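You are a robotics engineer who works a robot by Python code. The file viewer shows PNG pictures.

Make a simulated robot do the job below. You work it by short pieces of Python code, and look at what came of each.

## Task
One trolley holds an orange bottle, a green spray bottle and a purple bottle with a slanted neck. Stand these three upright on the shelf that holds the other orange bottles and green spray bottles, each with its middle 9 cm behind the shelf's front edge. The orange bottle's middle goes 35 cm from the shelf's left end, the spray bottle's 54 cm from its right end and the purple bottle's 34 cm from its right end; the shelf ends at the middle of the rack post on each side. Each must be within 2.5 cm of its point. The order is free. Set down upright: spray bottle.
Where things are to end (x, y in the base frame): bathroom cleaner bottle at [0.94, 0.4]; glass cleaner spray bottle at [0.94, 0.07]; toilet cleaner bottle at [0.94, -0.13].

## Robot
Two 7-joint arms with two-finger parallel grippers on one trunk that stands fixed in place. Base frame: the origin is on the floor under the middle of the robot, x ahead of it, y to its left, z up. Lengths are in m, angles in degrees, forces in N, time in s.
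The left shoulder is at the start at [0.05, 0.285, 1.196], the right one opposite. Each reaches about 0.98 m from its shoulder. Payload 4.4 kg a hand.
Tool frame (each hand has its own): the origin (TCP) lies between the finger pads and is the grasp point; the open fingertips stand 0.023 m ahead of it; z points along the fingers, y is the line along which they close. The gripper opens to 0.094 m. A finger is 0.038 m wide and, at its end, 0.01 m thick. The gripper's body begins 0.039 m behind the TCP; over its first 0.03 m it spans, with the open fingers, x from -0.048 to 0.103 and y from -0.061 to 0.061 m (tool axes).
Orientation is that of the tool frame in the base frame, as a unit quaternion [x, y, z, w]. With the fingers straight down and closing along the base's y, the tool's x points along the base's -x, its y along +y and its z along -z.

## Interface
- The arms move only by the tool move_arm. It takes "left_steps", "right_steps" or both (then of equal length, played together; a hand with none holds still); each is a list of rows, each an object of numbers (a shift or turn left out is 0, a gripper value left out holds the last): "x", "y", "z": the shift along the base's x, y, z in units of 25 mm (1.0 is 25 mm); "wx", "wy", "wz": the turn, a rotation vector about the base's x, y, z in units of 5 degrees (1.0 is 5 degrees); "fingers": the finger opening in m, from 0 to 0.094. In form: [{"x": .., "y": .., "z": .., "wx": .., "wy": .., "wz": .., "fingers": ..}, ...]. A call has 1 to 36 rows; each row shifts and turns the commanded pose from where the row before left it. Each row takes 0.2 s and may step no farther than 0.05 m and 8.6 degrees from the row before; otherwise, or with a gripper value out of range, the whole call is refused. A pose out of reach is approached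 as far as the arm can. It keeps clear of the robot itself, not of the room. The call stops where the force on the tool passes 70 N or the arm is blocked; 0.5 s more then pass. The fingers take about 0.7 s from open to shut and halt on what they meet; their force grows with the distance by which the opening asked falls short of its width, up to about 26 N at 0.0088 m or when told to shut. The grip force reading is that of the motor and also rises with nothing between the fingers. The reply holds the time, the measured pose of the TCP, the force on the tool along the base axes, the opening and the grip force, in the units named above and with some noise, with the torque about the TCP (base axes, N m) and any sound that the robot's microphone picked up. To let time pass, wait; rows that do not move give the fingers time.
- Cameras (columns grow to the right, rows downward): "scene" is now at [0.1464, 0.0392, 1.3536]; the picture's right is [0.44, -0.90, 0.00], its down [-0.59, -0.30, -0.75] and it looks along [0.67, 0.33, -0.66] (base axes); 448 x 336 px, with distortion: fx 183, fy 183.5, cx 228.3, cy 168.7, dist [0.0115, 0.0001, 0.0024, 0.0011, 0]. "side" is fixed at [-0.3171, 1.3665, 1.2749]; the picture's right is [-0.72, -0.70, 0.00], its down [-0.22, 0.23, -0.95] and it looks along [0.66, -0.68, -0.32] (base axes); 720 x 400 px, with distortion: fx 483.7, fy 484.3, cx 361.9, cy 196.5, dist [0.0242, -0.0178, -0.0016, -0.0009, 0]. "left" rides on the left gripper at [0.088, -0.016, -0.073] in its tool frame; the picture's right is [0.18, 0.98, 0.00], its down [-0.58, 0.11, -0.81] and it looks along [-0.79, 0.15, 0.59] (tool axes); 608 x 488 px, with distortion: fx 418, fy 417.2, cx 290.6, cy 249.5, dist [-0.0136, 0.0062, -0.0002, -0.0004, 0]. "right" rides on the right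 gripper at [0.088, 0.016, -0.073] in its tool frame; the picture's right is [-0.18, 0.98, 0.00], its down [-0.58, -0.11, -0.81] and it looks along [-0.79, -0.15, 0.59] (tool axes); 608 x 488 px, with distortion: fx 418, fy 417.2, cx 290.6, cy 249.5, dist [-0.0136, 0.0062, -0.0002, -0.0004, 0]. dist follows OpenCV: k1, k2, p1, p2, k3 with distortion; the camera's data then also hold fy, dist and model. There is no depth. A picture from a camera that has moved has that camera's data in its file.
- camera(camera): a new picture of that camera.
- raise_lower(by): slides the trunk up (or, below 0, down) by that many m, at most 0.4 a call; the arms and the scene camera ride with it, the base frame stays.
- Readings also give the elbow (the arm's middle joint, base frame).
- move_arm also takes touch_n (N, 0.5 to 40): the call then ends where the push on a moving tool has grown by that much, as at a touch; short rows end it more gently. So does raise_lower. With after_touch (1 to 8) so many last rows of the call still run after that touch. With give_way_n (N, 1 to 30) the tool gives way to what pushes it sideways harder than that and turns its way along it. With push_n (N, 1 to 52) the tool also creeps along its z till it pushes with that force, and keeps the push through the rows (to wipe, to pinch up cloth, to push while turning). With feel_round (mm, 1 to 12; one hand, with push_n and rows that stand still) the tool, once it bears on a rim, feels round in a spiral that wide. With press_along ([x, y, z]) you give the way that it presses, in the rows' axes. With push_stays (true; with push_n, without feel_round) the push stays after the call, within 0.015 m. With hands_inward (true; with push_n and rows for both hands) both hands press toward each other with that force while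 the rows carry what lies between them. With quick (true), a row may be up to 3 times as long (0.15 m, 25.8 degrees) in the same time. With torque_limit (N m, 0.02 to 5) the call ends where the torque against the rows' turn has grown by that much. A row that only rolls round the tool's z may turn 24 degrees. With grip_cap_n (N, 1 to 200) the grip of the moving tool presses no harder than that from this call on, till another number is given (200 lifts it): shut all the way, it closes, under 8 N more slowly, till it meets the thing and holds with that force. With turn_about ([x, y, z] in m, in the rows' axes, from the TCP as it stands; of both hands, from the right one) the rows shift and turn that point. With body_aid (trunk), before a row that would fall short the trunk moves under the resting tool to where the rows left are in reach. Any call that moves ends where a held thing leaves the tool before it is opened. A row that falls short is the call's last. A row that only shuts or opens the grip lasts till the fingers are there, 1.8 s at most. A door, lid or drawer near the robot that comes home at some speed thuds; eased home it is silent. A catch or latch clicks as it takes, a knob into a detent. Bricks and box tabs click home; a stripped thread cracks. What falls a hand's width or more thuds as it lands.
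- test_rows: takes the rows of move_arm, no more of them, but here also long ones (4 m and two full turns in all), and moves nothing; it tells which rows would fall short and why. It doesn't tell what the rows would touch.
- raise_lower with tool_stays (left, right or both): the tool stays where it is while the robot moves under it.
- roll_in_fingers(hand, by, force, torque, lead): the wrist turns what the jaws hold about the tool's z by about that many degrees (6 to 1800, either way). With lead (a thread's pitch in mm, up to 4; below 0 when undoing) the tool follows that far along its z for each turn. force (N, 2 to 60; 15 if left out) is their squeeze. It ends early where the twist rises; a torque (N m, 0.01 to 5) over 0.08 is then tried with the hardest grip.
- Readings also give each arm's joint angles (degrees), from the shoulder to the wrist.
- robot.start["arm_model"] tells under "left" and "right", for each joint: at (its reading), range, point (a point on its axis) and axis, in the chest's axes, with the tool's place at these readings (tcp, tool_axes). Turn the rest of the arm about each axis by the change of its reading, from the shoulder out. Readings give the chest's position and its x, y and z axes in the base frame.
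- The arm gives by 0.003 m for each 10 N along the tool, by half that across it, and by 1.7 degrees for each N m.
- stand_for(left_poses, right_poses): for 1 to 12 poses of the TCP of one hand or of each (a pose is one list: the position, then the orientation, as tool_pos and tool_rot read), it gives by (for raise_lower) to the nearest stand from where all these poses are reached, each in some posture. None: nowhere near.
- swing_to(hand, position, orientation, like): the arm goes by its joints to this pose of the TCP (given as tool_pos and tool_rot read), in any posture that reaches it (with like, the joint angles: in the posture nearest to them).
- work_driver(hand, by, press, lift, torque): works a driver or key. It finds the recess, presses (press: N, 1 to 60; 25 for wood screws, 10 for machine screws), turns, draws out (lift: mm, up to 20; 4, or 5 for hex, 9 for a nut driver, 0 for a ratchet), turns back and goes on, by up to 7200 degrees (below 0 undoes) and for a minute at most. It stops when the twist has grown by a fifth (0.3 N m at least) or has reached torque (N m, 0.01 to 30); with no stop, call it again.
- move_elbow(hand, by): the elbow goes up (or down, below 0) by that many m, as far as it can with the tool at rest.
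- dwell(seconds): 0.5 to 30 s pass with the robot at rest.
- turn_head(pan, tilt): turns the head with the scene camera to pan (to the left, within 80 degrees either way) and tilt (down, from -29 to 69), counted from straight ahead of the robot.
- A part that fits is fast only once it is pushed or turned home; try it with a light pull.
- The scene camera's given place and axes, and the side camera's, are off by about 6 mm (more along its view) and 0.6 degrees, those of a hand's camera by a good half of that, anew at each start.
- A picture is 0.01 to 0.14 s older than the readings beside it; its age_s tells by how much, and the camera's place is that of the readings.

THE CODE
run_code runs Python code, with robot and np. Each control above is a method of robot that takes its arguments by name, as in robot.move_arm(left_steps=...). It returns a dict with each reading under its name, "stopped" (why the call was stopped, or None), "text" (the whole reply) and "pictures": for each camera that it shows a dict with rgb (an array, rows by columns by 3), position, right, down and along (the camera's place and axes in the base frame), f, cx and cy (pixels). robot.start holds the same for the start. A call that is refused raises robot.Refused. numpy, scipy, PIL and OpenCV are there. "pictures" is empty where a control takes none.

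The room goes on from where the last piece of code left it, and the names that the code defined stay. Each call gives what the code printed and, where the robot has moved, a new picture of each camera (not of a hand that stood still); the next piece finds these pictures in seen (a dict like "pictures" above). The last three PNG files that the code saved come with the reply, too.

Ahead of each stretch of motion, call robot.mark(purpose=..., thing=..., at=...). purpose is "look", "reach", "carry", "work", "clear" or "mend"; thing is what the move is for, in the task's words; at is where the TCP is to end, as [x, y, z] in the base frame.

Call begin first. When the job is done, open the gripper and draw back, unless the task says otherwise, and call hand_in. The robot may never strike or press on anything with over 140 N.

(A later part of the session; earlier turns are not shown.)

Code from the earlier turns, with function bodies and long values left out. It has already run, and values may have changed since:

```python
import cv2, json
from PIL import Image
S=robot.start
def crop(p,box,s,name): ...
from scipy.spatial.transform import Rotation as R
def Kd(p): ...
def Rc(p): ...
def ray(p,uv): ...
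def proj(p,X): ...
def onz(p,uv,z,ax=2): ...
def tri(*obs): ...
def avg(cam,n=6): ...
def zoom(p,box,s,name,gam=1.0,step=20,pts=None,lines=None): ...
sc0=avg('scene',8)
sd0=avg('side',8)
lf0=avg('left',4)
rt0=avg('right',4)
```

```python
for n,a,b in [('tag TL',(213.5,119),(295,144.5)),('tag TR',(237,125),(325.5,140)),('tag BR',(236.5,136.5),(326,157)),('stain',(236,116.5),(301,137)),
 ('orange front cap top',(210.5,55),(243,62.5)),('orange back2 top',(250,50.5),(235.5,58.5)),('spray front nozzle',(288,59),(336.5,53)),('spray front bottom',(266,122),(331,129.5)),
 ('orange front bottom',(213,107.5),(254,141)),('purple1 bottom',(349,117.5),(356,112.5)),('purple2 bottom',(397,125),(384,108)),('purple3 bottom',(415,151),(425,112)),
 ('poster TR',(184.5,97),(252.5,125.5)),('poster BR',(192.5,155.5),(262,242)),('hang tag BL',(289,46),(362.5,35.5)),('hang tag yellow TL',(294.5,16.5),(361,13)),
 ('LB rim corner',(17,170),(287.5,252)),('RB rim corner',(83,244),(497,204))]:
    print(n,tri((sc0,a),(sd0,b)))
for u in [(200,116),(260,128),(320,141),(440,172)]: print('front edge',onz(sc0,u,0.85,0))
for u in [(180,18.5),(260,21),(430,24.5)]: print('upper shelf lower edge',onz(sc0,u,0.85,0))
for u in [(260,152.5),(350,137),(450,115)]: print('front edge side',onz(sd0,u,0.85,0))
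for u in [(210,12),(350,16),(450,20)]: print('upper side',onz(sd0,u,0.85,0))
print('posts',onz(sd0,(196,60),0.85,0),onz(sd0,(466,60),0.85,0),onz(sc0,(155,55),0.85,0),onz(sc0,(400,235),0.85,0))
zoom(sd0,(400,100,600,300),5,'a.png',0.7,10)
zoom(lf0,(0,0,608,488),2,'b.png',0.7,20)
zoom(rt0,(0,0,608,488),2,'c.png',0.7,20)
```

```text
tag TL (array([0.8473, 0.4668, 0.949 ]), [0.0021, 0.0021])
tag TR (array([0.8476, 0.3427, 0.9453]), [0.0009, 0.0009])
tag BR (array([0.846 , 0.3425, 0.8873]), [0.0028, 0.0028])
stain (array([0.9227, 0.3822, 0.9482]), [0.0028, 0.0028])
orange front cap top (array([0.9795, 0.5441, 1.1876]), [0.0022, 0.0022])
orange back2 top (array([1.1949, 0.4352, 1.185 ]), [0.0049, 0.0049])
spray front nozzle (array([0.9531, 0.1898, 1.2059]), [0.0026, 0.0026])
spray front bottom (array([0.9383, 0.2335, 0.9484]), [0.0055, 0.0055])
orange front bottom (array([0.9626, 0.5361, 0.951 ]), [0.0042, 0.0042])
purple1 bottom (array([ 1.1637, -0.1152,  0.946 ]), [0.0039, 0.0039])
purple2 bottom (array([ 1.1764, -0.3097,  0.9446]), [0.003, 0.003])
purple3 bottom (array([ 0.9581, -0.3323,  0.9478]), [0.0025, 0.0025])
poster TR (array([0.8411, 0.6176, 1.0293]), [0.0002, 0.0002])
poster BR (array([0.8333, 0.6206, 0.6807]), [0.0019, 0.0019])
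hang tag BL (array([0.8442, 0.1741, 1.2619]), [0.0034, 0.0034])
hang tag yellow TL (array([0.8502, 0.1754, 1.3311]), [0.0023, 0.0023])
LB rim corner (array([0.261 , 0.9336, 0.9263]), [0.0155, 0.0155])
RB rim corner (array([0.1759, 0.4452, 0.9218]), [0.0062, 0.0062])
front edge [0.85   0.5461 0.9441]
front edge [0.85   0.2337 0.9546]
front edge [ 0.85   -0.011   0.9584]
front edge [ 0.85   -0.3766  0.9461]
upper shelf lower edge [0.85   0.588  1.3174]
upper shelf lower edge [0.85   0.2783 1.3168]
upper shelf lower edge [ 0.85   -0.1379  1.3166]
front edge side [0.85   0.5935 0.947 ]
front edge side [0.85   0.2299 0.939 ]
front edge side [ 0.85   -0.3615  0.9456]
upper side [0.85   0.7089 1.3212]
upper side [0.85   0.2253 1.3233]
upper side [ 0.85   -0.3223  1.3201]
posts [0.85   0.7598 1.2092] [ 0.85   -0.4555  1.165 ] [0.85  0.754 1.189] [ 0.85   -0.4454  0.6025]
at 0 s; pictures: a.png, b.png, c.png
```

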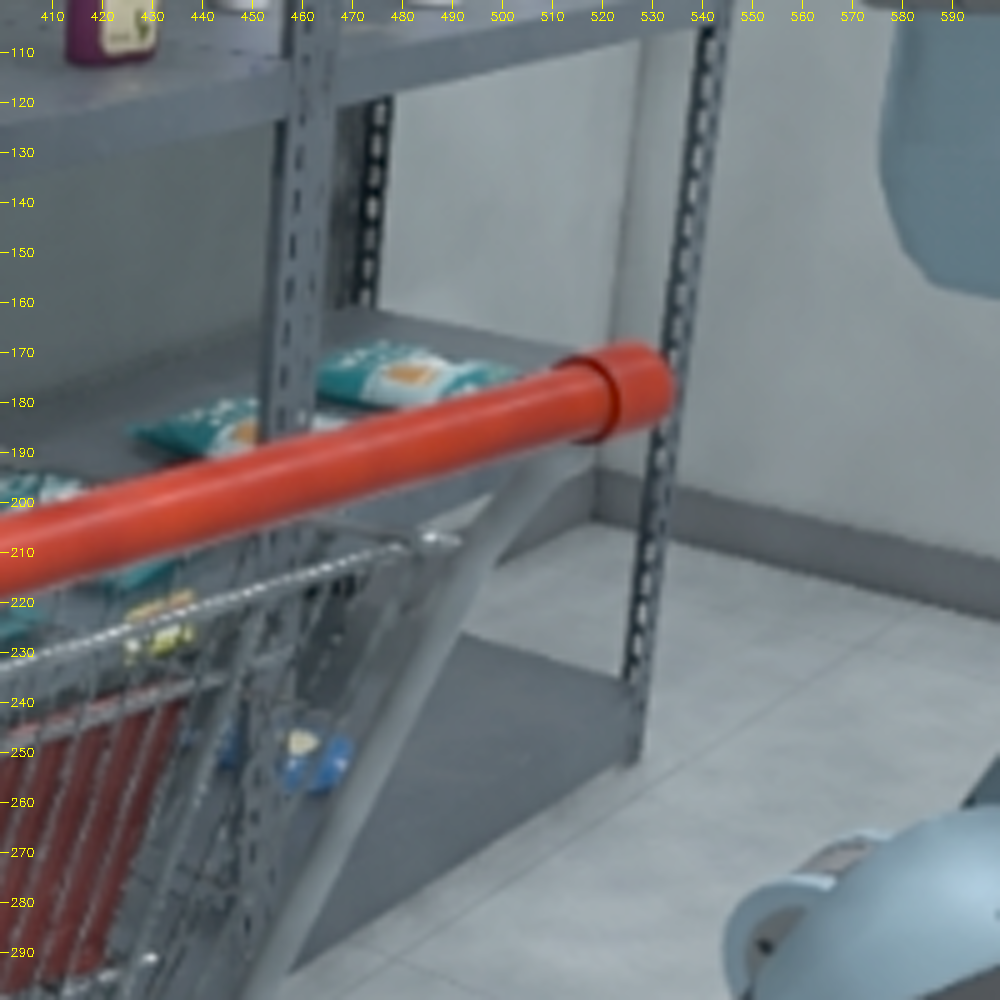

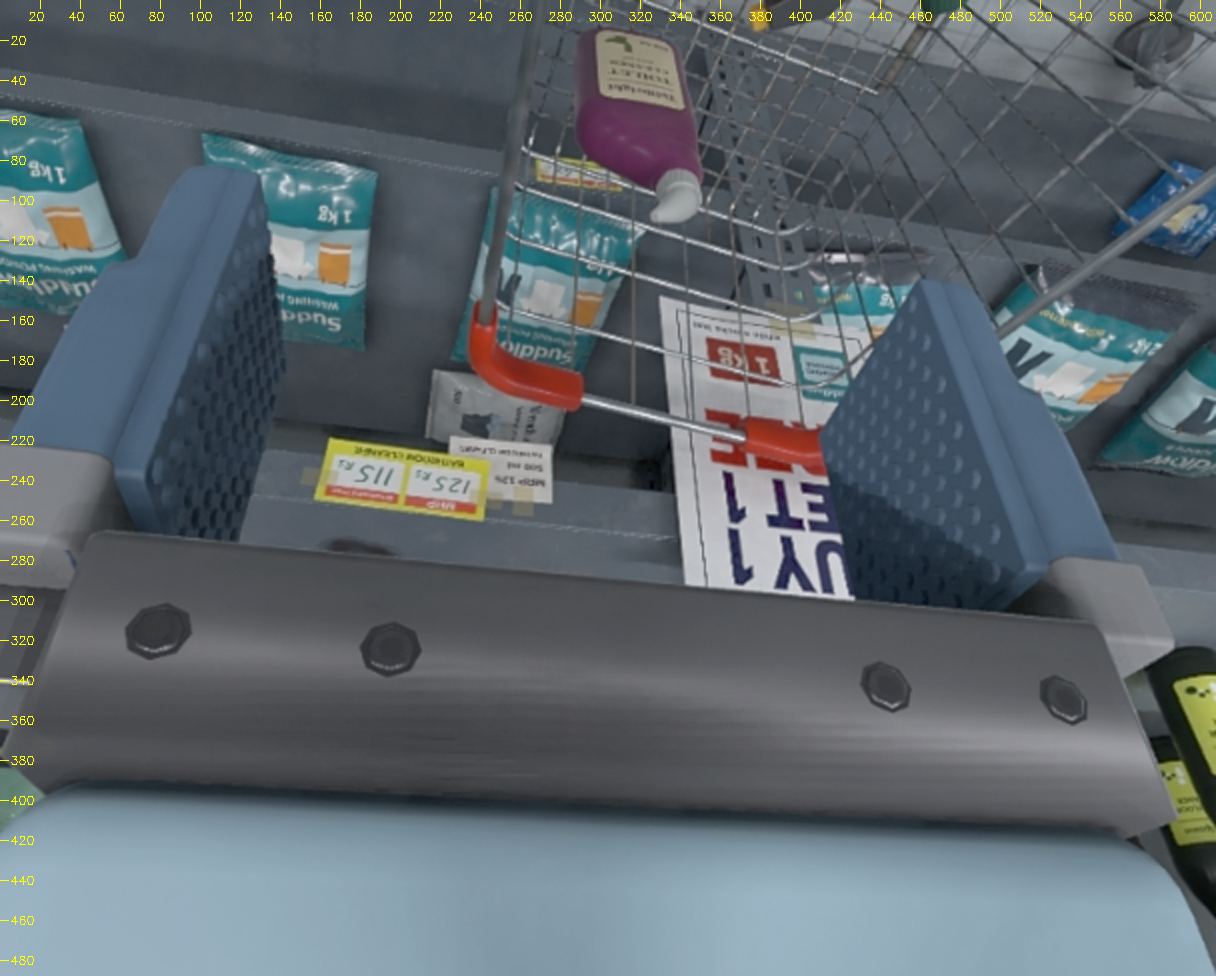

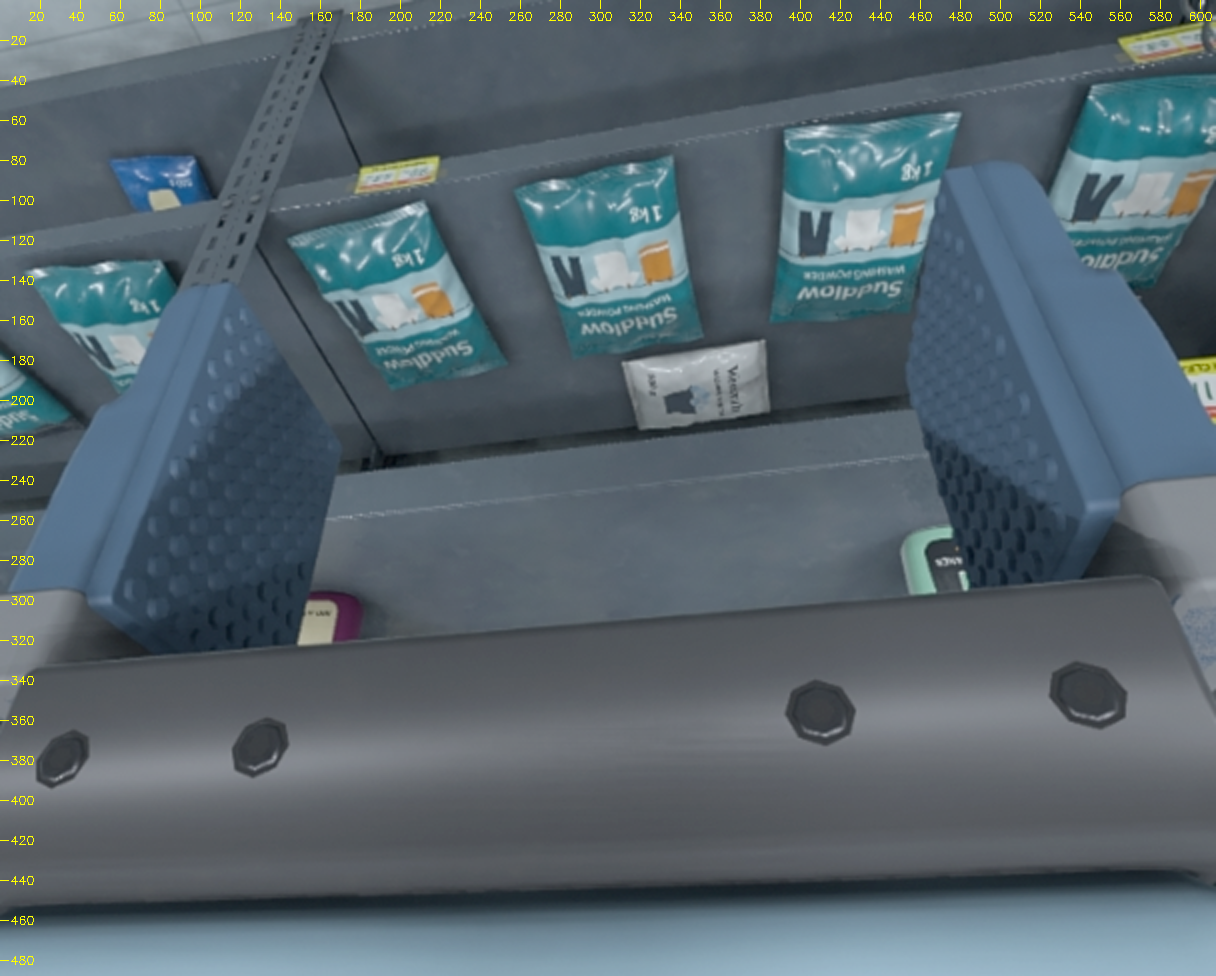

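```python
from scipy.optimize import least_squares
AM=S['arm_model']
def fk(h,q,chest=np.array([-0.0006,0.0008,1.1955])):
    m=AM[h];T=np.eye(4);P=[]
    for i in range(7):
        a=np.array(m['axis'][i]);a=a/np.linalg.norm(a);p=np.array(m['point'][i])
        P.append(T[:3,:3]@p+T[:3,3]+chest)
        Rm=R.from_rotvec(a*np.radians(q[i]-m['at'][i])).as_matrix()
        Ti=np.eye(4);Ti[:3,:3]=Rm;Ti[:3,3]=p-Rm@p;T=T@Ti
    tcp=T[:3,:3]@np.array(m['tcp'])+T[:3,3]+chest
    Rt=T[:3,:3]@np.array(m['tool_axes']).T
    return tcp,Rt,np.array(P)
def ik(h,pos,Rt,q0,chest=np.array([-0.0006,0.0008,1.1955]),elbow=None,we=0.02,wq=0.0002):
    rg=np.array(AM[h]['range']);q0=np.clip(np.array(q0,float),rg[:,0]+.1,rg[:,1]-.1)
    def f(q):
        t,Rr,P=fk(h,q,chest)
        r=[t-pos,0.3*R.from_matrix(Rr@Rt.T).as_rotvec(),wq*np.radians(q-q0)*10]
        if elbow is not None:r.append(we*(P[3]-elbow))
        return np.concatenate(r)
    s=least_squares(f,q0,bounds=(rg[:,0],rg[:,1]),x_scale=50.)
    t,Rr,P=fk(h,s.x,chest)
    return s.x,np.linalg.norm(t-pos),np.degrees(R.from_matrix(Rr@Rt.T).magnitude()),P
def frame(z,x):
    z=np.array(z,float);z/=np.linalg.norm(z);x=np.array(x,float);x=x-z*(x@z);x/=np.linalg.norm(x)
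    return np.column_stack([x,np.cross(z,x),z])
def tool(yaw,pitch):
    # fingers point at yaw, pitched down by pitch; camera on top / far side
    y,p=np.radians([yaw,pitch]);d=np.array([np.cos(y),np.sin(y),0]);u=np.array([0,0,1.])
    return frame(d*np.cos(p)-u*np.sin(p),d*np.sin(p)+u*np.cos(p))
print(fk('left',[0,0,0,0,0,0,0]));print(fk('right',[0,0,0,0,0,0,0]))
print('orange w',onz(sc0,(206,105),0.955),onz(sc0,(220,106),0.955))
print('spray w',onz(sc0,(258.5,115),0.96),onz(sc0,(276,120),0.96))
print('purple w',onz(sc0,(399,146),0.955),onz(sc0,(430,152),0.955))
for n,u in [('o cap',(141.5,184)),('o bl',(120,224)),('o br',(135,226.5)),('o shl',(129.5,192)),('o shr',(145,191)),('s bl',(135,231)),('s br',(152,234)),('s neck',(155,196)),('s l',(141,215)),('s r',(157.5,214))]:
    print(n,onz(sc0,u,0.615))
rng=np.random.default_rng(0)
def sols(h,pos,Rt,n=14,**k):
    rg=np.array(AM[h]['range']);out=[]
    for i in range(n):
        q,e,a,P=ik(h,np.array(pos),Rt,rng.uniform(rg[:,0],rg[:,1]),**k)
        if e<0.003 and a<1 and not any(np.abs(q-o[0]).max()<12 for o in out): out.append((q,P[3]))
    for q,e in out: print('  ',q.round(0),e.round(2))
print('orange pick B');sols('left',[0.46,0.715,0.615],tool(28,90),elbow=np.array([0.3,0.65,1.2]))
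print('orange place B');sols('left',[0.94,0.40,1.06],tool(0,0),elbow=np.array([0.4,0.55,1.1]))
```

```text
(array([0.0494, 0.2858, 0.2135]), array([[-1.    , -0.0002,  0.0001],
       [-0.0002,  1.    ,  0.    ],
       [-0.0001,  0.    , -1.    ]]), array([[0.0494, 0.2102, 1.1955],
       [0.0494, 0.2858, 1.1955],
       [0.0494, 0.2858, 1.0695],
       [0.0694, 0.2858, 0.7755],
       [0.0494, 0.2858, 0.6475],
       [0.0494, 0.2858, 0.3755],
       [0.0494, 0.2858, 0.3205]]))
(array([ 0.0494, -0.2841,  0.2135]), array([[-1.    , -0.    ,  0.    ],
       [-0.    ,  1.    ,  0.0002],
       [-0.    ,  0.0002, -1.    ]]), array([[ 0.0494, -0.2086,  1.1955],
       [ 0.0494, -0.2842,  1.1955],
       [ 0.0494, -0.2842,  1.0695],
       [ 0.0694, -0.2842,  0.7755],
       [ 0.0494, -0.2842,  0.6474],
       [ 0.0494, -0.2841,  0.3755],
       [ 0.0494, -0.2841,  0.3205]]))
orange w [0.9568 0.5758 0.955 ] [0.9787 0.5019 0.955 ]
spray w [0.957  0.2789 0.96  ] [0.9436 0.1894 0.96  ]
purple w [ 0.9511 -0.279   0.955 ] [ 0.9545 -0.3701  0.955 ]
o cap [0.5633 0.7841 0.615 ]
o bl [0.3377 0.6816 0.615 ]
o br [0.3583 0.6108 0.615 ]
o shl [0.4924 0.7967 0.615 ]
o shr [0.5338 0.7282 0.615 ]
s bl [0.3425 0.5936 0.615 ]
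s br [0.3647 0.5165 0.615 ]
s neck [0.5312 0.6558 0.615 ]
s l [0.4143 0.6328 0.615 ]
s r [0.4528 0.5668 0.615 ]
orange pick B
   [  75.   58. -147.   61.  -46.   29.    9.] [0.27 0.64 1.12]
   [ 30.  65. -66.  61. -96.  51.  21.] [0.15 0.66 1.03]
   [ 38.  66. -79.  61. -90.  48.  21.] [0.17 0.66 1.05]
   [ 76.  23. 147.  61.  75.  39. -56.] [0.41 0.46 1.08]
   [  49.   66.  -97.   61.   98.  -43. -159.] [0.19 0.66 1.07]
   [  68.   62. -131.   61.  -62.   33.   16.] [0.24 0.65 1.11]
orange place B
   [ 53.   9.   1.  54.  27. -18. 159.] [0.39 0.35 0.96]
   [  64.   31.  -53.   54.  -17.  -15. -104.] [0.39 0.49 1.04]
   [ 82.  35. -95.  54. 149.  22. 123.] [0.4  0.51 1.14]
   [ 63.  30. -51.  54. 164.  15.  73.] [0.39 0.48 1.04]
   [  58.   25.  -35.   54.   -2.  -14. -137.] [0.38 0.45 1.  ]
   [ 60.  -8.  40.  54.  30. -28. 114.] [0.42 0.24 1.  ]
   [101.  -6. 147.  54.  -3. -41.  35.] [0.46 0.26 1.26]
   [ 53.  13.  -7.  54.  22. -16. 172.] [0.39 0.38 0.97]
   [  54.   17.  -16.   54. -164.   15.    8.] [0.39 0.41 0.98]
at 0 s; pictures: none, as the robot has not moved
```

```python
from scipy.spatial.transform import Slerp
from scipy.interpolate import PchipInterpolator, CubicSpline
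last=S
def pose(h,r=None):
    r=r or last
    return np.array(r[h+'_tool_pos'],float),R.from_quat(r[h+'_tool_rot']).as_matrix()
def path(way,vmax=0.04,amax=7.5,ease=True,n=None):
    # way: list of (pos,Rmat); smooth curve through them, returns list of poses (one per row)
    P=np.array([w[0] for w in way],float);Rs=R.from_matrix([w[1] for w in way])
    d=[max(np.linalg.norm(P[i+1]-P[i])/vmax,np.degrees((Rs[i+1]*Rs[i].inv()).magnitude())/amax,1e-3) for i in range(len(P)-1)]
    t=np.r_[0,np.cumsum(d)];fp=PchipInterpolator(t,P);fr=Slerp(t,Rs)
    N=n or max(2,int(np.ceil(t[-1]))+(2 if ease else 0))
    while True:
        w=np.ones(N)
        if ease and N>=5: w[0]=w[-1]=0.35;w[1]=w[-2]=0.75
        s=np.clip(np.cumsum(w)/w.sum()*t[-1],0,t[-1]);pp=fp(np.r_[0,s]);rr=fr(np.r_[0,s])
        if n or (np.linalg.norm(np.diff(pp,axis=0),axis=1).max()<0.049 and np.degrees((rr[1:]*rr[:-1].inv()).magnitude()).max()<8.5):break
        N+=1
    return [(pp[i],rr[i].as_matrix()) for i in range(N+1)]
def rows(ps,fing=None):
    out=[]
    for i in range(1,len(ps)):
        dp=(ps[i][0]-ps[i-1][0])/0.025;dw=np.degrees(R.from_matrix(ps[i][1]@ps[i-1][1].T).as_rotvec())/5
        r=dict(zip(['x','y','z','wx','wy','wz'],[round(float(v),4) for v in np.r_[dp,dw]]))
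        if fing and (i-1) in fing:r['fingers']=fing[i-1]
        out.append(r)
    return out
def pq(p,Rm): return [float(v) for v in np.r_[p,R.from_matrix(Rm).as_quat()]]
def simq(h,ps,q,chest=None,every=3):
    chest=np.array(last['chest position']) if chest is None else chest
    for i,(p,Rm) in enumerate(ps):
        q,e,a,P=ik(h,p,Rm,q,chest=chest)
        if i%every==0 or i==len(ps)-1: print(i,p.round(2),q.round(0),'elb',P[3].round(2),round(e,3),round(a,1))
    return q
p0,R0=pose('left')
H1=(np.array([0.47,0.71,0.97]),tool(28,68))
ps=path([(p0,R0),H1]);print(len(ps))
print(robot.test_rows(left_steps=rows(ps))['text'])
G=(np.array([0.44,0.71,0.62]),tool(28,90))
ps2=path([H1,(G[0]+[0,0,.15],G[1]),G])
print(robot.test_rows(left_steps=rows(ps)+rows(ps2))['text'])
q=simq('left',ps,S['left_joint angles']);q=simq('left',ps2,q)
for pit,yaw,z in [(0,-25,1.08),(5,-25,1.13),(20,-25,1.13)]:
    for sh in [0,0.01,0.02]:
        print(pit,sh,robot.stand_for(left_poses=[pq(np.array([0.94,-0.13,z])-sh*np.array([.906,-.42,0]),tool(yaw,pit))])['text'])
```

```text
24
every row is in reach
every row is in reach
0 [0.41 0.45 1.23] [ -3. 115.  20. 119. 120. -91.  35.] elb [0.08 0.66 1.38] 0.0 0.0
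3 [0.42 0.48 1.21] [ -4. 111.  18. 119. 113. -93.  19.] elb [0.08 0.67 1.35] 0.0 0.0
6 [0.43 0.51 1.17] [ -4. 106.  15. 119. 103. -94.  -4.] elb [0.08 0.69 1.32] 0.0 0.0
9 [0.44 0.55 1.13] [ -1. 100.   9. 118.  92. -95. -29.] elb [0.07 0.7  1.27] 0.0 0.0
12 [0.44 0.59 1.1 ] [  -0.   85.   13.  117.   76. -103.  -56.] elb [0.07 0.7  1.16] 0.0 0.0
15 [0.45 0.62 1.06] [  -9.   77.   21.  114.   66. -101.  -84.] elb [0.05 0.7  1.1 ] 0.0 0.0
18 [0.46 0.66 1.02] [ -16.   73.   26.  111.   61.  -93. -112.] elb [0.04 0.69 1.08] 0.0 0.0
21 [0.47 0.7  0.98] [ -20.   71.   27.  105.   61.  -83. -139.] elb [0.02 0.69 1.07] 0.0 0.0
23 [0.47 0.71 0.97] [ -21.   71.   27.  102.   62.  -80. -149.] elb [0.02 0.69 1.07] 0.0 0.0
0 [0.47 0.71 0.97] [ -21.   71.   27.  102.   62.  -80. -149.] elb [0.02 0.69 1.07] 0.0 0.0
3 [0.45 0.71 0.89] [ -20.   70.   18.   98.   64.  -78. -150.] elb [0.02 0.68 1.06] 0.0 0.0
6 [0.44 0.71 0.78] [  -7.   64.    0.   86.   64.  -80. -156.] elb [0.05 0.66 1.01] 0.0 0.0
9 [0.44 0.71 0.66] [  -0.   55.   -8.   72.   57.  -73. -162.] elb [0.07 0.63 0.95] 0.0 0.0
11 [0.44 0.71 0.62] [   3.   51.  -11.   66.   55.  -70. -165.] elb [0.08 0.61 0.93] 0.0 0.0
0 0 by: None
0 0.01 by: None
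0 0.02 by: None
5 0 by: None
5 0.01 by: None
5 0.02 by: None
20 0 by: None
20 0.01 by: None
20 0.02 by: None
at 0 s; pictures: scene, side
```

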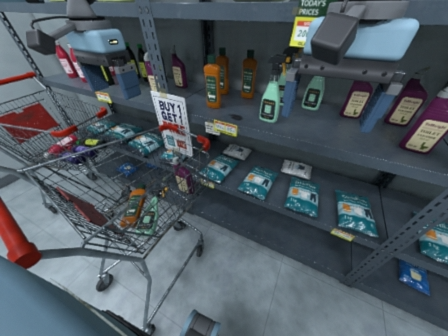

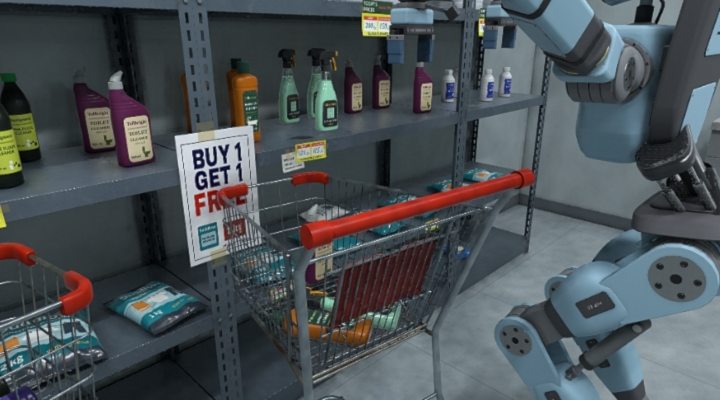

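```python
t=robot.test_rows(left_steps=rows(ps));print({k:v for k,v in t.items() if k!='pictures'})
print('handle L',onz(sd0,(308,236),0.997),onz(sd0,(529,176.5),0.997), onz(sd0,(287.5,252),0.922),onz(sd0,(487,207),0.922))
TRO={'handle':((0.105,0.44,0.997),(0.19,0.96,0.997),0.02),'back':((0.18,0.445,0.922),(0.26,0.93,0.926),0.006),
 'right':((0.176,0.445,0.922),(0.77,0.445,0.86),0.01),'left':((0.26,0.93,0.926),(0.81,0.755,0.865),0.01),'front':((0.775,0.45,0.862),(0.82,0.75,0.864),0.013),
 'hpost':((0.11,0.455,0.99),(0.18,0.45,0.92),0.012)}
def segd(a,b,c,d):
    A=np.linspace(a,b,25);C=np.linspace(c,d,50);return np.linalg.norm(A[:,None]-C[None],axis=2).min()
def clear(h,q,chest=None):
    t,Rt,P=fk(h,q,np.array(last['chest position']) if chest is None else chest)
    L={'up':(P[1],P[3],0.07),'fore':(P[3],P[5],0.06),'hand':(P[5],t-0.05*Rt[:,2],0.065),'cam':(t+Rt@[0.085,0,-0.06],t+Rt@[0.085,0,-0.1],0.035)}
    return min((round(segd(a,b,c,d)-r-r2,3),k,k2) for k,(a,b,r) in L.items() for k2,(c,d,r2) in TRO.items())
def simq(h,ps,q,chest=None,every=3):
    chest=np.array(last['chest position']) if chest is None else chest
    for i,(p,Rm) in enumerate(ps):
        q,e,a,P=ik(h,p,Rm,q,chest=chest)
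        if i%every==0 or i==len(ps)-1: print(i,p.round(2),q.round(0),'elb',P[3].round(2),round(e,3),round(a,1),clear(h,q,chest))
    return q
carry=path([G,(np.array([0.45,0.70,0.80]),tool(28,85)),(np.array([0.55,0.58,1.05]),tool(10,35)),(np.array([0.74,0.41,1.09]),tool(0,0)),(np.array([0.94,0.40,1.075]),tool(0,0))])
for q in ([68,62,-131,61,-62,33,16],[68,62,-131,61,118,-33,-164]):
    print('up');qh=simq('left',ps2[::-1],q,every=5)
    print('carry');simq('left',carry,q)
    print('swing')
    for s in np.linspace(0,1,7):
        qq=np.array(S['left_joint angles'])*(1-s)+s*qh;t,Rt,P=fk('left',qq);print(t.round(2),Rt[:,2].round(2),P[3].round(2),clear('left',qq))
```

```text
{'stopped': None, 'text': 'every row is in reach', 'every row is in reach': ''}
handle L [0.1893 0.9597 0.997 ] [0.1029 0.4485 0.997 ] [0.2978 0.9182 0.922 ] [0.1726 0.4819 0.922 ]
up
0 [0.44 0.71 0.62] [  70.   65. -133.   66.  -65.   32.   19.] elb [0.23 0.66 1.12] 0.0 0.0 (np.float64(0.044), 'fore', 'back')
5 [0.44 0.71 0.78] [  95.   82. -133.   86.  -86.   51.   30.] elb [0.12 0.7  1.19] 0.0 0.0 (np.float64(0.052), 'cam', 'left')
10 [0.47 0.71 0.96] [ 108.   97. -118.  102. -107.   64.   38.] elb [0.02 0.7  1.18] 0.0 0.0 (np.float64(0.076), 'fore', 'handle')
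11 [0.47 0.71 0.97] [ 109.   97. -117.  102. -108.   64.   38.] elb [0.02 0.7  1.18] 0.0 0.0 (np.float64(0.08), 'fore', 'handle')
carry
0 [0.44 0.71 0.62] [  70.   65. -133.   66.  -65.   32.   19.] elb [0.23 0.66 1.12] 0.0 0.0 (np.float64(0.044), 'fore', 'back')
3 [0.44 0.71 0.7 ] [  85.   74. -136.   79.  -80.   38.   29.] elb [0.18 0.69 1.17] 0.0 0.0 (np.float64(0.055), 'fore', 'handle')
6 [0.45 0.7  0.82] [  99.   86. -131.   92.  -96.   51.   36.] elb [0.09 0.7  1.19] 0.0 0.0 (np.float64(0.053), 'fore', 'handle')
9 [0.48 0.66 0.93] [ 107.   96. -122.  107. -112.   53.   40.] elb [0.03 0.71 1.18] 0.0 0.0 (np.float64(0.065), 'fore', 'handle')
12 [0.53 0.6  1.03] [ 111.   95. -118.  116. -127.   48.   49.] elb [0.03 0.71 1.18] 0.0 0.0 (np.float64(0.09), 'fore', 'handle')
15 [0.59 0.53 1.07] [ 109.   86. -119.  117. -154.   40.   74.] elb [0.1 0.7 1.2] 0.0 0.0 (np.float64(0.113), 'fore', 'handle')
18 [0.68 0.44 1.09] [  23.   35.   -4.  111. -164.   51.   23.] elb [0.2  0.53 0.89] 0.0 0.1 (np.float64(-0.071), 'up', 'back')
21 [0.78 0.41 1.09] [  33.   15.    2.   94. -164.   37.   -2.] elb [0.29 0.39 0.86] 0.0 0.0 (np.float64(-0.019), 'fore', 'right')
24 [0.89 0.4  1.08] [  47.   13.   -2.   68. -162.   25.   -6.] elb [0.36 0.38 0.93] 0.0 0.0 (np.float64(-0.008), 'up', 'right')
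26 [0.94 0.4  1.08] [  54.   13.   -6.   55. -158.   18.   -8.] elb [0.39 0.38 0.97] 0.0 0.0 (np.float64(0.018), 'up', 'right')
swing
[0.41 0.45 1.23] [ 0.  0. -1.] [0.08 0.67 1.37] (np.float64(0.161), 'up', 'handle')
[0.5  0.58 1.25] [ 0.61  0.28 -0.74] [0.03 0.68 1.35] (np.float64(0.158), 'up', 'handle')
[0.53 0.66 1.3 ] [ 0.9   0.36 -0.24] [-0.01  0.69  1.31] (np.float64(0.153), 'up', 'handle')
[0.54 0.67 1.29] [1.   0.08 0.05] [-0.02  0.69  1.27] (np.float64(0.144), 'up', 'handle')
[0.53 0.63 1.2 ] [ 0.95 -0.27 -0.14] [-0.02  0.7   1.22] (np.float64(0.133), 'up', 'handle')
[0.51 0.64 1.06] [ 0.72 -0.3  -0.63] [-0.    0.7   1.19] (np.float64(0.106), 'fore', 'handle')
[0.47 0.71 0.97] [ 0.33  0.18 -0.93] [0.02 0.7  1.18] (np.float64(0.08), 'fore', 'handle')
up
0 [0.44 0.71 0.62] [  70.   65. -133.   66.  115.  -32. -161.] elb [0.23 0.66 1.12] 0.0 0.0 (np.float64(0.044), 'fore', 'back')
5 [0.44 0.71 0.78] [  95.   82. -133.   86.   94.  -51. -150.] elb [0.12 0.7  1.19] 0.0 0.0 (np.float64(0.052), 'cam', 'left')
10 [0.47 0.71 0.96] [ 108.   97. -118.  102.   73.  -64. -142.] elb [0.02 0.7  1.18] 0.0 0.0 (np.float64(0.076), 'fore', 'handle')
11 [0.47 0.71 0.97] [ 109.   97. -117.  102.   72.  -64. -142.] elb [0.02 0.7  1.18] 0.0 0.0 (np.float64(0.079), 'fore', 'handle')
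carry
0 [0.44 0.71 0.62] [  70.   65. -133.   66.  115.  -32. -161.] elb [0.23 0.66 1.12] 0.0 0.0 (np.float64(0.044), 'fore', 'back')
3 [0.44 0.71 0.7 ] [  85.   74. -136.   79.  100.  -38. -151.] elb [0.18 0.69 1.17] 0.0 0.0 (np.float64(0.055), 'fore', 'handle')
6 [0.45 0.7  0.82] [  99.   86. -131.   92.   84.  -51. -144.] elb [0.09 0.7  1.19] 0.0 0.0 (np.float64(0.053), 'fore', 'handle')
9 [0.48 0.66 0.93] [ 107.   96. -122.  107.   68.  -53. -140.] elb [0.03 0.71 1.18] 0.0 0.0 (np.float64(0.065), 'fore', 'handle')
12 [0.53 0.6  1.03] [ 111.   95. -118.  116.   53.  -48. -131.] elb [0.03 0.71 1.18] 0.0 0.0 (np.float64(0.09), 'fore', 'handle')
15 [0.59 0.53 1.07] [ 109.   86. -119.  117.   26.  -40. -106.] elb [0.1 0.7 1.2] 0.0 0.0 (np.float64(0.113), 'fore', 'handle')
18 [0.68 0.44 1.09] [  99.   69. -113.  111.   -3.  -43.  -79.] elb [0.21 0.67 1.21] 0.0 0.0 (np.float64(0.116), 'up', 'handle')
21 [0.78 0.41 1.09] [  92.   56. -107.   94.  -19.  -40.  -65.] elb [0.3  0.62 1.2 ] 0.0 0.0 (np.float64(0.115), 'up', 'handle')
24 [0.89 0.4  1.08] [  88.   42. -104.   68.  -23.  -30.  -59.] elb [0.37 0.55 1.18] 0.0 0.0 (np.float64(0.121), 'up', 'handle')
26 [0.94 0.4  1.08] [  86.   35. -102.   55.  -28.  -23.  -54.] elb [0.4  0.51 1.17] 0.0 0.0 (np.float64(0.124), 'up', 'handle')
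swing
[0.41 0.45 1.23] [ 0.  0. -1.] [0.08 0.67 1.37] (np.float64(0.161), 'up', 'handle')
[0.42 0.54 1.21] [ 0.11  0.01 -0.99] [0.03 0.68 1.35] (np.float64(0.158), 'up', 'handle')
[0.41 0.61 1.18] [ 0.19  0.03 -0.98] [-0.01  0.69  1.31] (np.float64(0.153), 'up', 'handle')
[0.42 0.66 1.12] [ 0.25  0.04 -0.97] [-0.02  0.69  1.27] (np.float64(0.144), 'up', 'handle')
[0.43 0.69 1.07] [ 0.28  0.07 -0.96] [-0.02  0.7   1.22] (np.float64(0.133), 'up', 'handle')
[0.45 0.7  1.01] [ 0.31  0.11 -0.94] [-0.    0.7   1.19] (np.float64(0.106), 'fore', 'handle')
[0.47 0.71 0.97] [ 0.33  0.18 -0.93] [0.02 0.7  1.18] (np.float64(0.079), 'fore', 'handle')
at 0 s; pictures: scene, side
```

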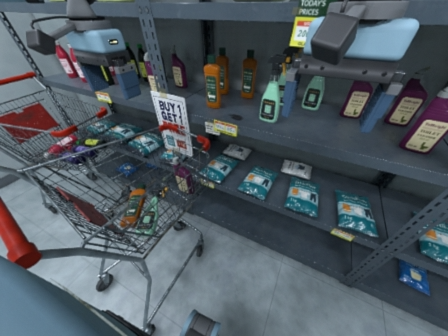

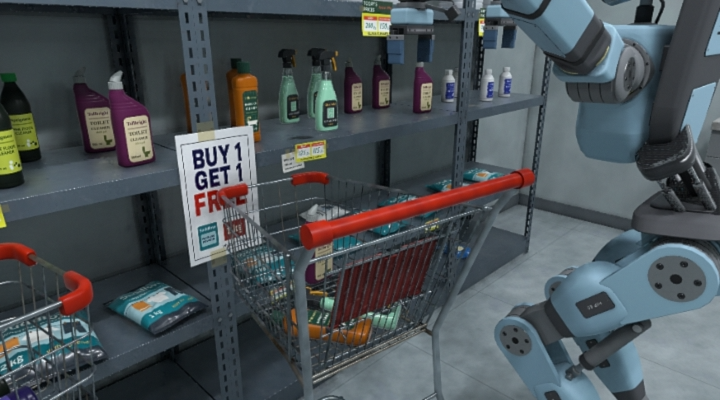

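```python
H1=(np.array([0.48,0.71,0.97]),tool(28,63))
ps2=path([H1,(G[0]+[0,0,.15],G[1]),G])
qh,e,a,P=ik('left',H1[0],H1[1],[120,90,-125,102,80,-55,-150],elbow=np.array([0.05,0.7,1.26]))
print(qh,e,a,P[3]);simq('left',ps2,qh,every=4)
def rep(r,hs=('left',)):
    global last
    last=r
    print('t',r['time'],'stopped',r['stopped'],'chest',r['chest position'])
    for h in hs:
        p,Rm=pose(h,r);z=Rm[:,2]
        print(h,p,'z',z.round(3),'x',Rm[:,0].round(3),'F',r[h+'_contact_force'],'M',r[h+'_moment'],'w',r[h+'_grip_width'],'gf',r[h+'_grasp_force'])
        print('  q',r[h+'_joint angles'],'elbow',r[h+'_elbow'],clear(h,r[h+'_joint angles']))
    ex=[l for l in r['text'].split('\n') if not l.startswith(('left_','right_','time','trunk','chest','head'))]
    if ex:print(ex)
robot.mark(purpose='reach',thing='orange bottle',at=[0.44,0.71,0.62])
r=robot.swing_to(hand='left',position=H1[0].tolist(),orientation=R.from_matrix(H1[1]).as_quat().tolist(),like=[float(v) for v in qh]);rep(r)
lf1=avg('left',4)
zoom(lf1,(0,0,608,330),2.4,'a.png',0.8,20)
```

```text
[ 104.0521   96.7461 -113.8769  103.2732   68.3917  -59.3676 -138.6198] 2.2477421744563973e-05 0.002250716078928848 [0.0211 0.705  1.18  ]
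0 [0.48 0.71 0.97] [ 104.   97. -114.  103.   68.  -59. -139.] elb [0.02 0.71 1.18] 0.0 0.0 (np.float64(0.08), 'fore', 'handle')
4 [0.45 0.71 0.85] [  97.   91. -122.   95.   80.  -55. -143.] elb [0.06 0.71 1.19] 0.0 0.0 (np.float64(0.052), 'fore', 'handle')
8 [0.44 0.71 0.7 ] [  79.   75. -129.   77.  100.  -42. -153.] elb [0.17 0.69 1.16] 0.0 0.0 (np.float64(0.047), 'fore', 'handle')
11 [0.44 0.71 0.62] [  67.   66. -126.   66.  110.  -34. -159.] elb [0.22 0.66 1.11] 0.0 0.0 (np.float64(0.036), 'fore', 'back')
t 5.3 stopped None chest [0.0005, 0.0002, 1.1939]
left [0.4806 0.7104 0.9717] z [ 0.4    0.21  -0.892] x [0.787 0.42  0.452] F [-0.2, 0.3, 1.9] M [0.0, 0.07, -0.01] w 0.0942 gf 0.1
  q [93.7, 96.5, -104.1, 103.2, 69.5, -58.6, -138.4] elbow [0.0213, 0.7061, 1.188] (np.float64(0.085), 'fore', 'handle')
at 5 s; pictures: scene, left, side, a.png
```

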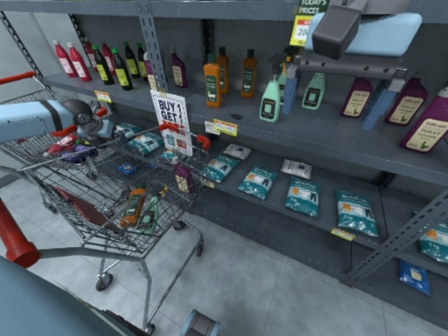

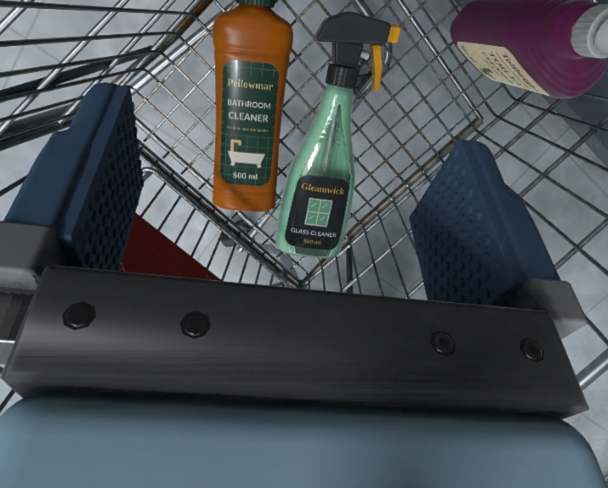

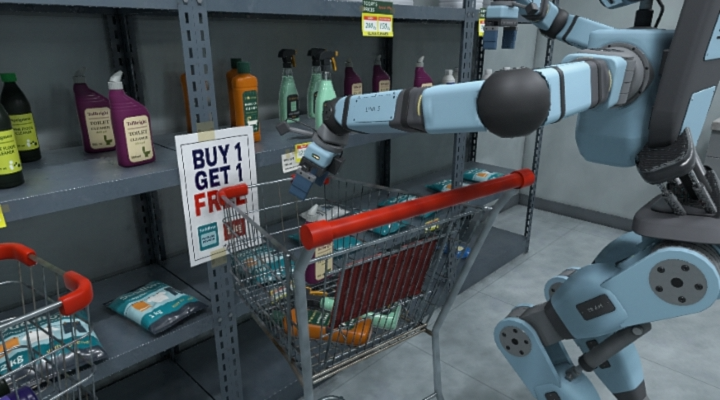

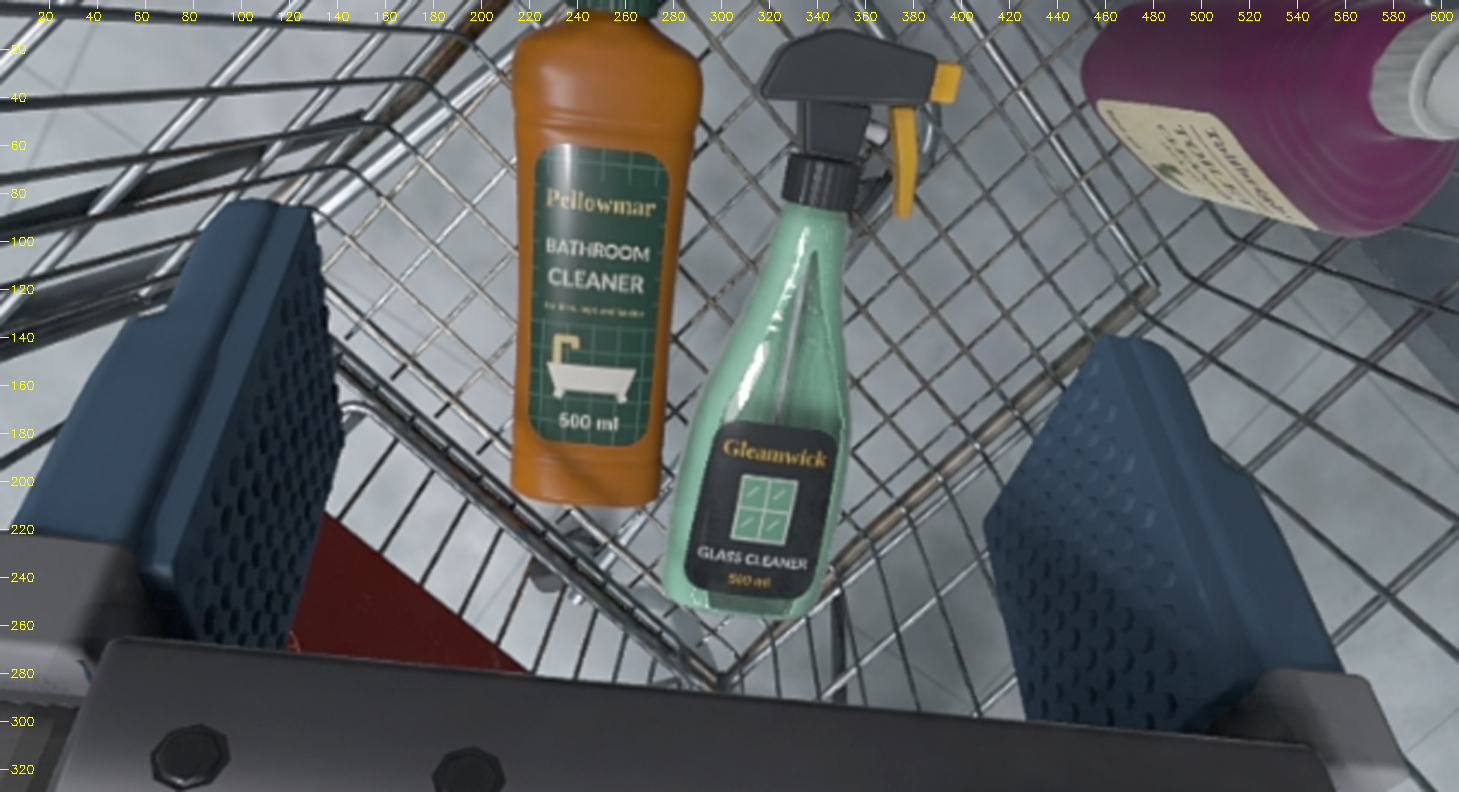

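```python
sc1=avg('scene',6);sd1=avg('side',6)
for n,p in [('sc0',sc0),('sd0',sd0),('lf0',lf0),('lf1',lf1),('rt0',rt0)]: p['cam']={'sc':'scene','sd':'side','lf':'left','rt':'right'}[n[:2]]
F={'nozzle':[(lf0,(379,10)),(lf1,(394,34)),(sc0,(165.5,188)),(sd0,(308,287.5))],
 'trig':[(lf1,(375.5,89)),(sd0,(326,294)),(sc0,(162.5,195.5))],
 'leaf':[(lf0,(309,21)),(lf1,(490,71))],
 'window':[(lf1,(318,212)),(sc0,(146,219))],
 'tub':[(lf1,(245,158)),(sc0,(130.3,210.5))],
 'ptip':[(lf0,(327,108)),(sd0,(316,204.5)),(sc0,(176,157))],
 'rfb':[(lf0,(290.5,199)),(sd0,(292,179)),(sc0,(197,137))],
 'lfb':[(lf0,(372,218)),(sd0,(247,187)),(sc0,(177,130))],
 'tagTL':[(lf0,(241.5,260)),(sc0,(213.5,119)),(sd0,(295,144.5))],
 'tagTR':[(lf0,(157.5,249.5)),(sc0,(237,125)),(sd0,(325.5,140))],
 'tagBR':[(lf0,(165,219)),(sc0,(236.5,136.5)),(sd0,(326,157))],
 'postBR':[(lf0,(329.5,147.5)),(sc0,(192.5,155.5)),(sd0,(262,242))],
 'whiteBL':[(lf0,(275.5,222)),(sc0,(205.5,131.5)),(sd0,(283,172))],
 'bag1':[(lf0,(188,86)),(rt0,(479,57)),(sc0,(263.5,199.5))],
 'bag2':[(lf0,(182,174)),(rt0,(455,155)),(sc0,(259,165))],
 'ocap':[(sc0,(210.5,55)),(sd0,(243,62.5))],'hang':[(sc0,(289,46)),(sd0,(362.5,35.5))],'p3':[(sc0,(415,151)),(sd0,(425,112))],
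}
for k,v in F.items(): print(k,tri(*v))
```

```text
nozzle (array([0.598 , 0.6341, 0.6213]), [0.0083, 0.0018, 0.0059, 0.0034])
trig (array([0.5486, 0.6175, 0.6184]), [0.0031, 0.0026, 0.0024])
leaf (array([0.6405, 0.5238, 0.6081]), [0.0003, 0.0003])
window (array([0.4062, 0.5819, 0.6307]), [0.0037, 0.0037])
tub (array([0.4082, 0.685 , 0.6281]), [0.0032, 0.0032])
ptip (array([0.6469, 0.5531, 0.827 ]), [0.0088, 0.0054, 0.0067])
rfb (array([0.787 , 0.5272, 0.8653]), [0.0058, 0.0034, 0.0048])
lfb (array([0.807 , 0.6665, 0.8637]), [0.0069, 0.0068, 0.0082])
tagTL (array([0.8474, 0.4631, 0.9485]), [0.0054, 0.0034, 0.0041])
tagTR (array([0.847 , 0.3396, 0.9454]), [0.0047, 0.0026, 0.0031])
tagBR (array([0.8457, 0.3397, 0.8875]), [0.0042, 0.0032, 0.0041])
postBR (array([0.8338, 0.6147, 0.6785]), [0.0098, 0.0073, 0.0039])
whiteBL (array([0.8449, 0.5136, 0.8698]), [0.0069, 0.0042, 0.0064])
bag1 (array([0.8579, 0.2674, 0.5078]), [0.048, 0.0626, 0.1082])
bag2 (array([1.1072, 0.2971, 0.525 ]), [0.0039, 0.0146, 0.0182])
ocap (array([0.9795, 0.5441, 1.1876]), [0.0022, 0.0022])
hang (array([0.8442, 0.1741, 1.2619]), [0.0034, 0.0034])
p3 (array([ 0.9581, -0.3323,  0.9478]), [0.0025, 0.0025])
at 5 s; pictures: none, as the robot has not moved
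```

```python
F.pop('bag1');F.pop('bag2')
CAL={c:np.zeros(6) for c in ['scene','side','left','right']}
def cor(p,cal=None):
    c=(cal or CAL)[p['cam']];M=Rc(p);q=dict(p)
    q['position']=np.asarray(p['position'])+M.T@c[:3]
    M2=R.from_rotvec(c[3:]).as_matrix()@M
    q['right'],q['down'],q['along']=M2;return q
def BA(F,fix={},cams=('scene','side','left','right'),verbose=True):
    keys=list(F);X0=np.array([tri(*F[k])[0] for k in keys])
    sig={'scene':[.005,.005,.008]+[.008]*3,'side':[.005,.005,.008]+[.008]*3,'left':[.003,.003,.004]+[.005]*3,'right':[.003,.003,.004]+[.005]*3}
    n=len(cams)*6
    def f(x):
        cal=dict(CAL);cal.update({c:x[6*i:6*i+6] for i,c in enumerate(cams)});X=x[n:].reshape(-1,3);r=[cal[c]/sig[c] for c in cams];cache={}
        for k,Xk in zip(keys,X):
            for p,uv in F[k]:
                if id(p) not in cache: cache[id(p)]=cor(p,cal)
                r.append((proj(cache[id(p)],Xk)[0]-uv)/(0.7 if p['cam'] in('scene','side') else 1.2))
            if k in fix:r.append([(Xk[fix[k][0]]-fix[k][1])/0.002])
        return np.concatenate(r)
    s=least_squares(f,np.r_[np.zeros(n),X0.ravel()],loss='soft_l1',x_scale=0.005,max_nfev=40)
    for i,c in enumerate(cams):CAL[c]=s.x[6*i:6*i+6];print(c,(CAL[c][:3]*1000).round(1),np.degrees(CAL[c][3:]).round(2))
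    if verbose:
        for k in keys:print(k,tri(*[(cor(p),uv) for p,uv in F[k]]))
FIX={'tagTL':(0,0.848),'tagTR':(0,0.848),'tagBR':(0,0.848),'whiteBL':(0,0.848)}
BA(F,FIX)
def T(*obs): return tri(*[(cor(p),uv) for p,uv in obs])
L=cor(lf1)
for z in (0.605,0.612):
  print('z',z)
  for n,a,b in [('o sh',(212.5,35),(292,38)),('o mid',(214.5,100),(281.5,103)),('o low',(213.5,160),(276.5,163)),('o base',(212,200),(274,203)),
              ('s collar',(325.5,75),(355.5,78)),('s1',(304,140),(351,146)),('s2',(288,177),(354,184)),('s3',(281,205),(351,213)),('s4',(275.5,240),(342,248))]:
    A,B=onz(L,a,z),onz(L,b,z);print(n,((A+B)/2).round(4),round(np.linalg.norm(A-B),4),round(np.degrees(np.arctan2(*(A-B)[[1,0]]))-90,1))
```

```text
scene [ 1.6 -0.5 -0.9] [-0.01 -0.44  0.11]
side [1.2 0.3 8. ] [ 0.01 -0.11  0.07]
left [ 1.4  0.8 -0.1] [ 0.13 -0.07 -0.28]
right [ 0.  0. -0.] [-0. -0.  0.]
nozzle (array([0.5995, 0.6309, 0.6211]), [0.0005, 0.0008, 0.0001, 0.0004])
trig (array([0.5509, 0.611 , 0.6161]), [0.0012, 0.0032, 0.0037])
leaf (array([0.6363, 0.5264, 0.6226]), [0.0006, 0.0006])
window (array([0.4084, 0.5766, 0.6292]), [0.0004, 0.0004])
tub (array([0.4109, 0.6802, 0.626 ]), [0.0002, 0.0002])
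ptip (array([0.649 , 0.5505, 0.8259]), [0.0026, 0.0013, 0.0023])
rfb (array([0.7893, 0.5241, 0.8644]), [0.0019, 0.0009, 0.0012])
lfb (array([0.809 , 0.6631, 0.8634]), [0.003, 0.0028, 0.0058])
tagTL (array([0.8499, 0.4598, 0.9476]), [0.0005, 0.0004, 0.0002])
tagTR (array([0.8502, 0.3359, 0.944 ]), [0.0007, 0.0016, 0.0014])
tagBR (array([0.8489, 0.336 , 0.8859]), [0.0015, 0.0011, 0.0009])
postBR (array([0.8365, 0.6112, 0.6777]), [0.0028, 0.0053, 0.0028])
whiteBL (array([0.8474, 0.5102, 0.8689]), [0.0014, 0.0011, 0.0024])
ocap (array([0.9813, 0.537 , 1.1862]), [0.0, 0.0])
hang (array([0.845 , 0.1686, 1.2615]), [0.0006, 0.0006])
p3 (array([ 0.9643, -0.3442,  0.9468]), [0.0007, 0.0007])
z 0.605
o sh [0.5122 0.7414 0.605 ] 0.0794 35.5
o mid [0.4584 0.7092 0.605 ] 0.0713 34.3
o low [0.4028 0.6747 0.605 ] 0.0713 33.3
o base [0.3615 0.6491 0.605 ] 0.0734 32.6
s collar [0.5376 0.6456 0.605 ] 0.0326 31.9
s1 [0.4752 0.6116 0.605 ] 0.0548 29.2
s2 [0.4366 0.5894 0.605 ] 0.0799 29.7
s3 [0.4051 0.5713 0.605 ] 0.0876 28.6
s4 [0.3625 0.5487 0.605 ] 0.0868 27.4
z 0.612
o sh [0.5121 0.7415 0.612 ] 0.0782 35.5
o mid [0.4592 0.7098 0.612 ] 0.0702 34.3
o low [0.4044 0.6757 0.612 ] 0.0703 33.3
o base [0.3637 0.6505 0.612 ] 0.0723 32.6
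s collar [0.5372 0.6471 0.612 ] 0.0321 31.9
s1 [0.4757 0.6136 0.612 ] 0.054 29.2
s2 [0.4377 0.5917 0.612 ] 0.0787 29.7
s3 [0.4067 0.5739 0.612 ] 0.0863 28.6
s4 [0.3647 0.5516 0.612 ] 0.0855 27.4
at 5 s; pictures: none, as the robot has not moved
```

```python
def go(h,way,fing=None,test=False,vmax=0.04,amax=7.5,ease=True,extra=[],n=None,**kw):
    ps=path([CMD.get(h) or pose(h)]+way,vmax,amax,ease,n);rw=rows(ps,fing)+extra
    if test:
        print(len(rw),robot.test_rows(**{h+'_steps':rw})['text']);simq(h,ps,last[h+'_joint angles'],every=test);return
    r=robot.move_arm(**{h+'_steps':rw},**kw);rep(r,(h,));return r
CMD={}
Go=np.array([0.447,0.7014,0.612])
r=go('left',[(Go+[0.012,0.005,0.235],tool(30.5,80))],fing={1:0.088})
lf2=avg('left',4);lf2['cam']='left'
zoom(lf2,(0,0,608,330),2.4,'a.png',0.8,20)
```

```text
t 6.9 stopped None chest [0.0001, -0.0002, 1.1943]
left [0.4562 0.7071 0.8432] z [ 0.148  0.092 -0.985] x [0.849 0.499 0.175] F [-0.3, 0.4, 1.1] M [0.02, 0.01, -0.02] w 0.088 gf 0.1
  q [83.0, 88.9, -109.9, 93.6, 80.7, -55.3, -140.6] elbow [0.076, 0.7037, 1.183] (np.float64(0.054), 'fore', 'handle')
["left joints allow a turn about the tool's z of: [30.0, -310.0]"]
at 7 s; pictures: scene, left, side, a.png
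```

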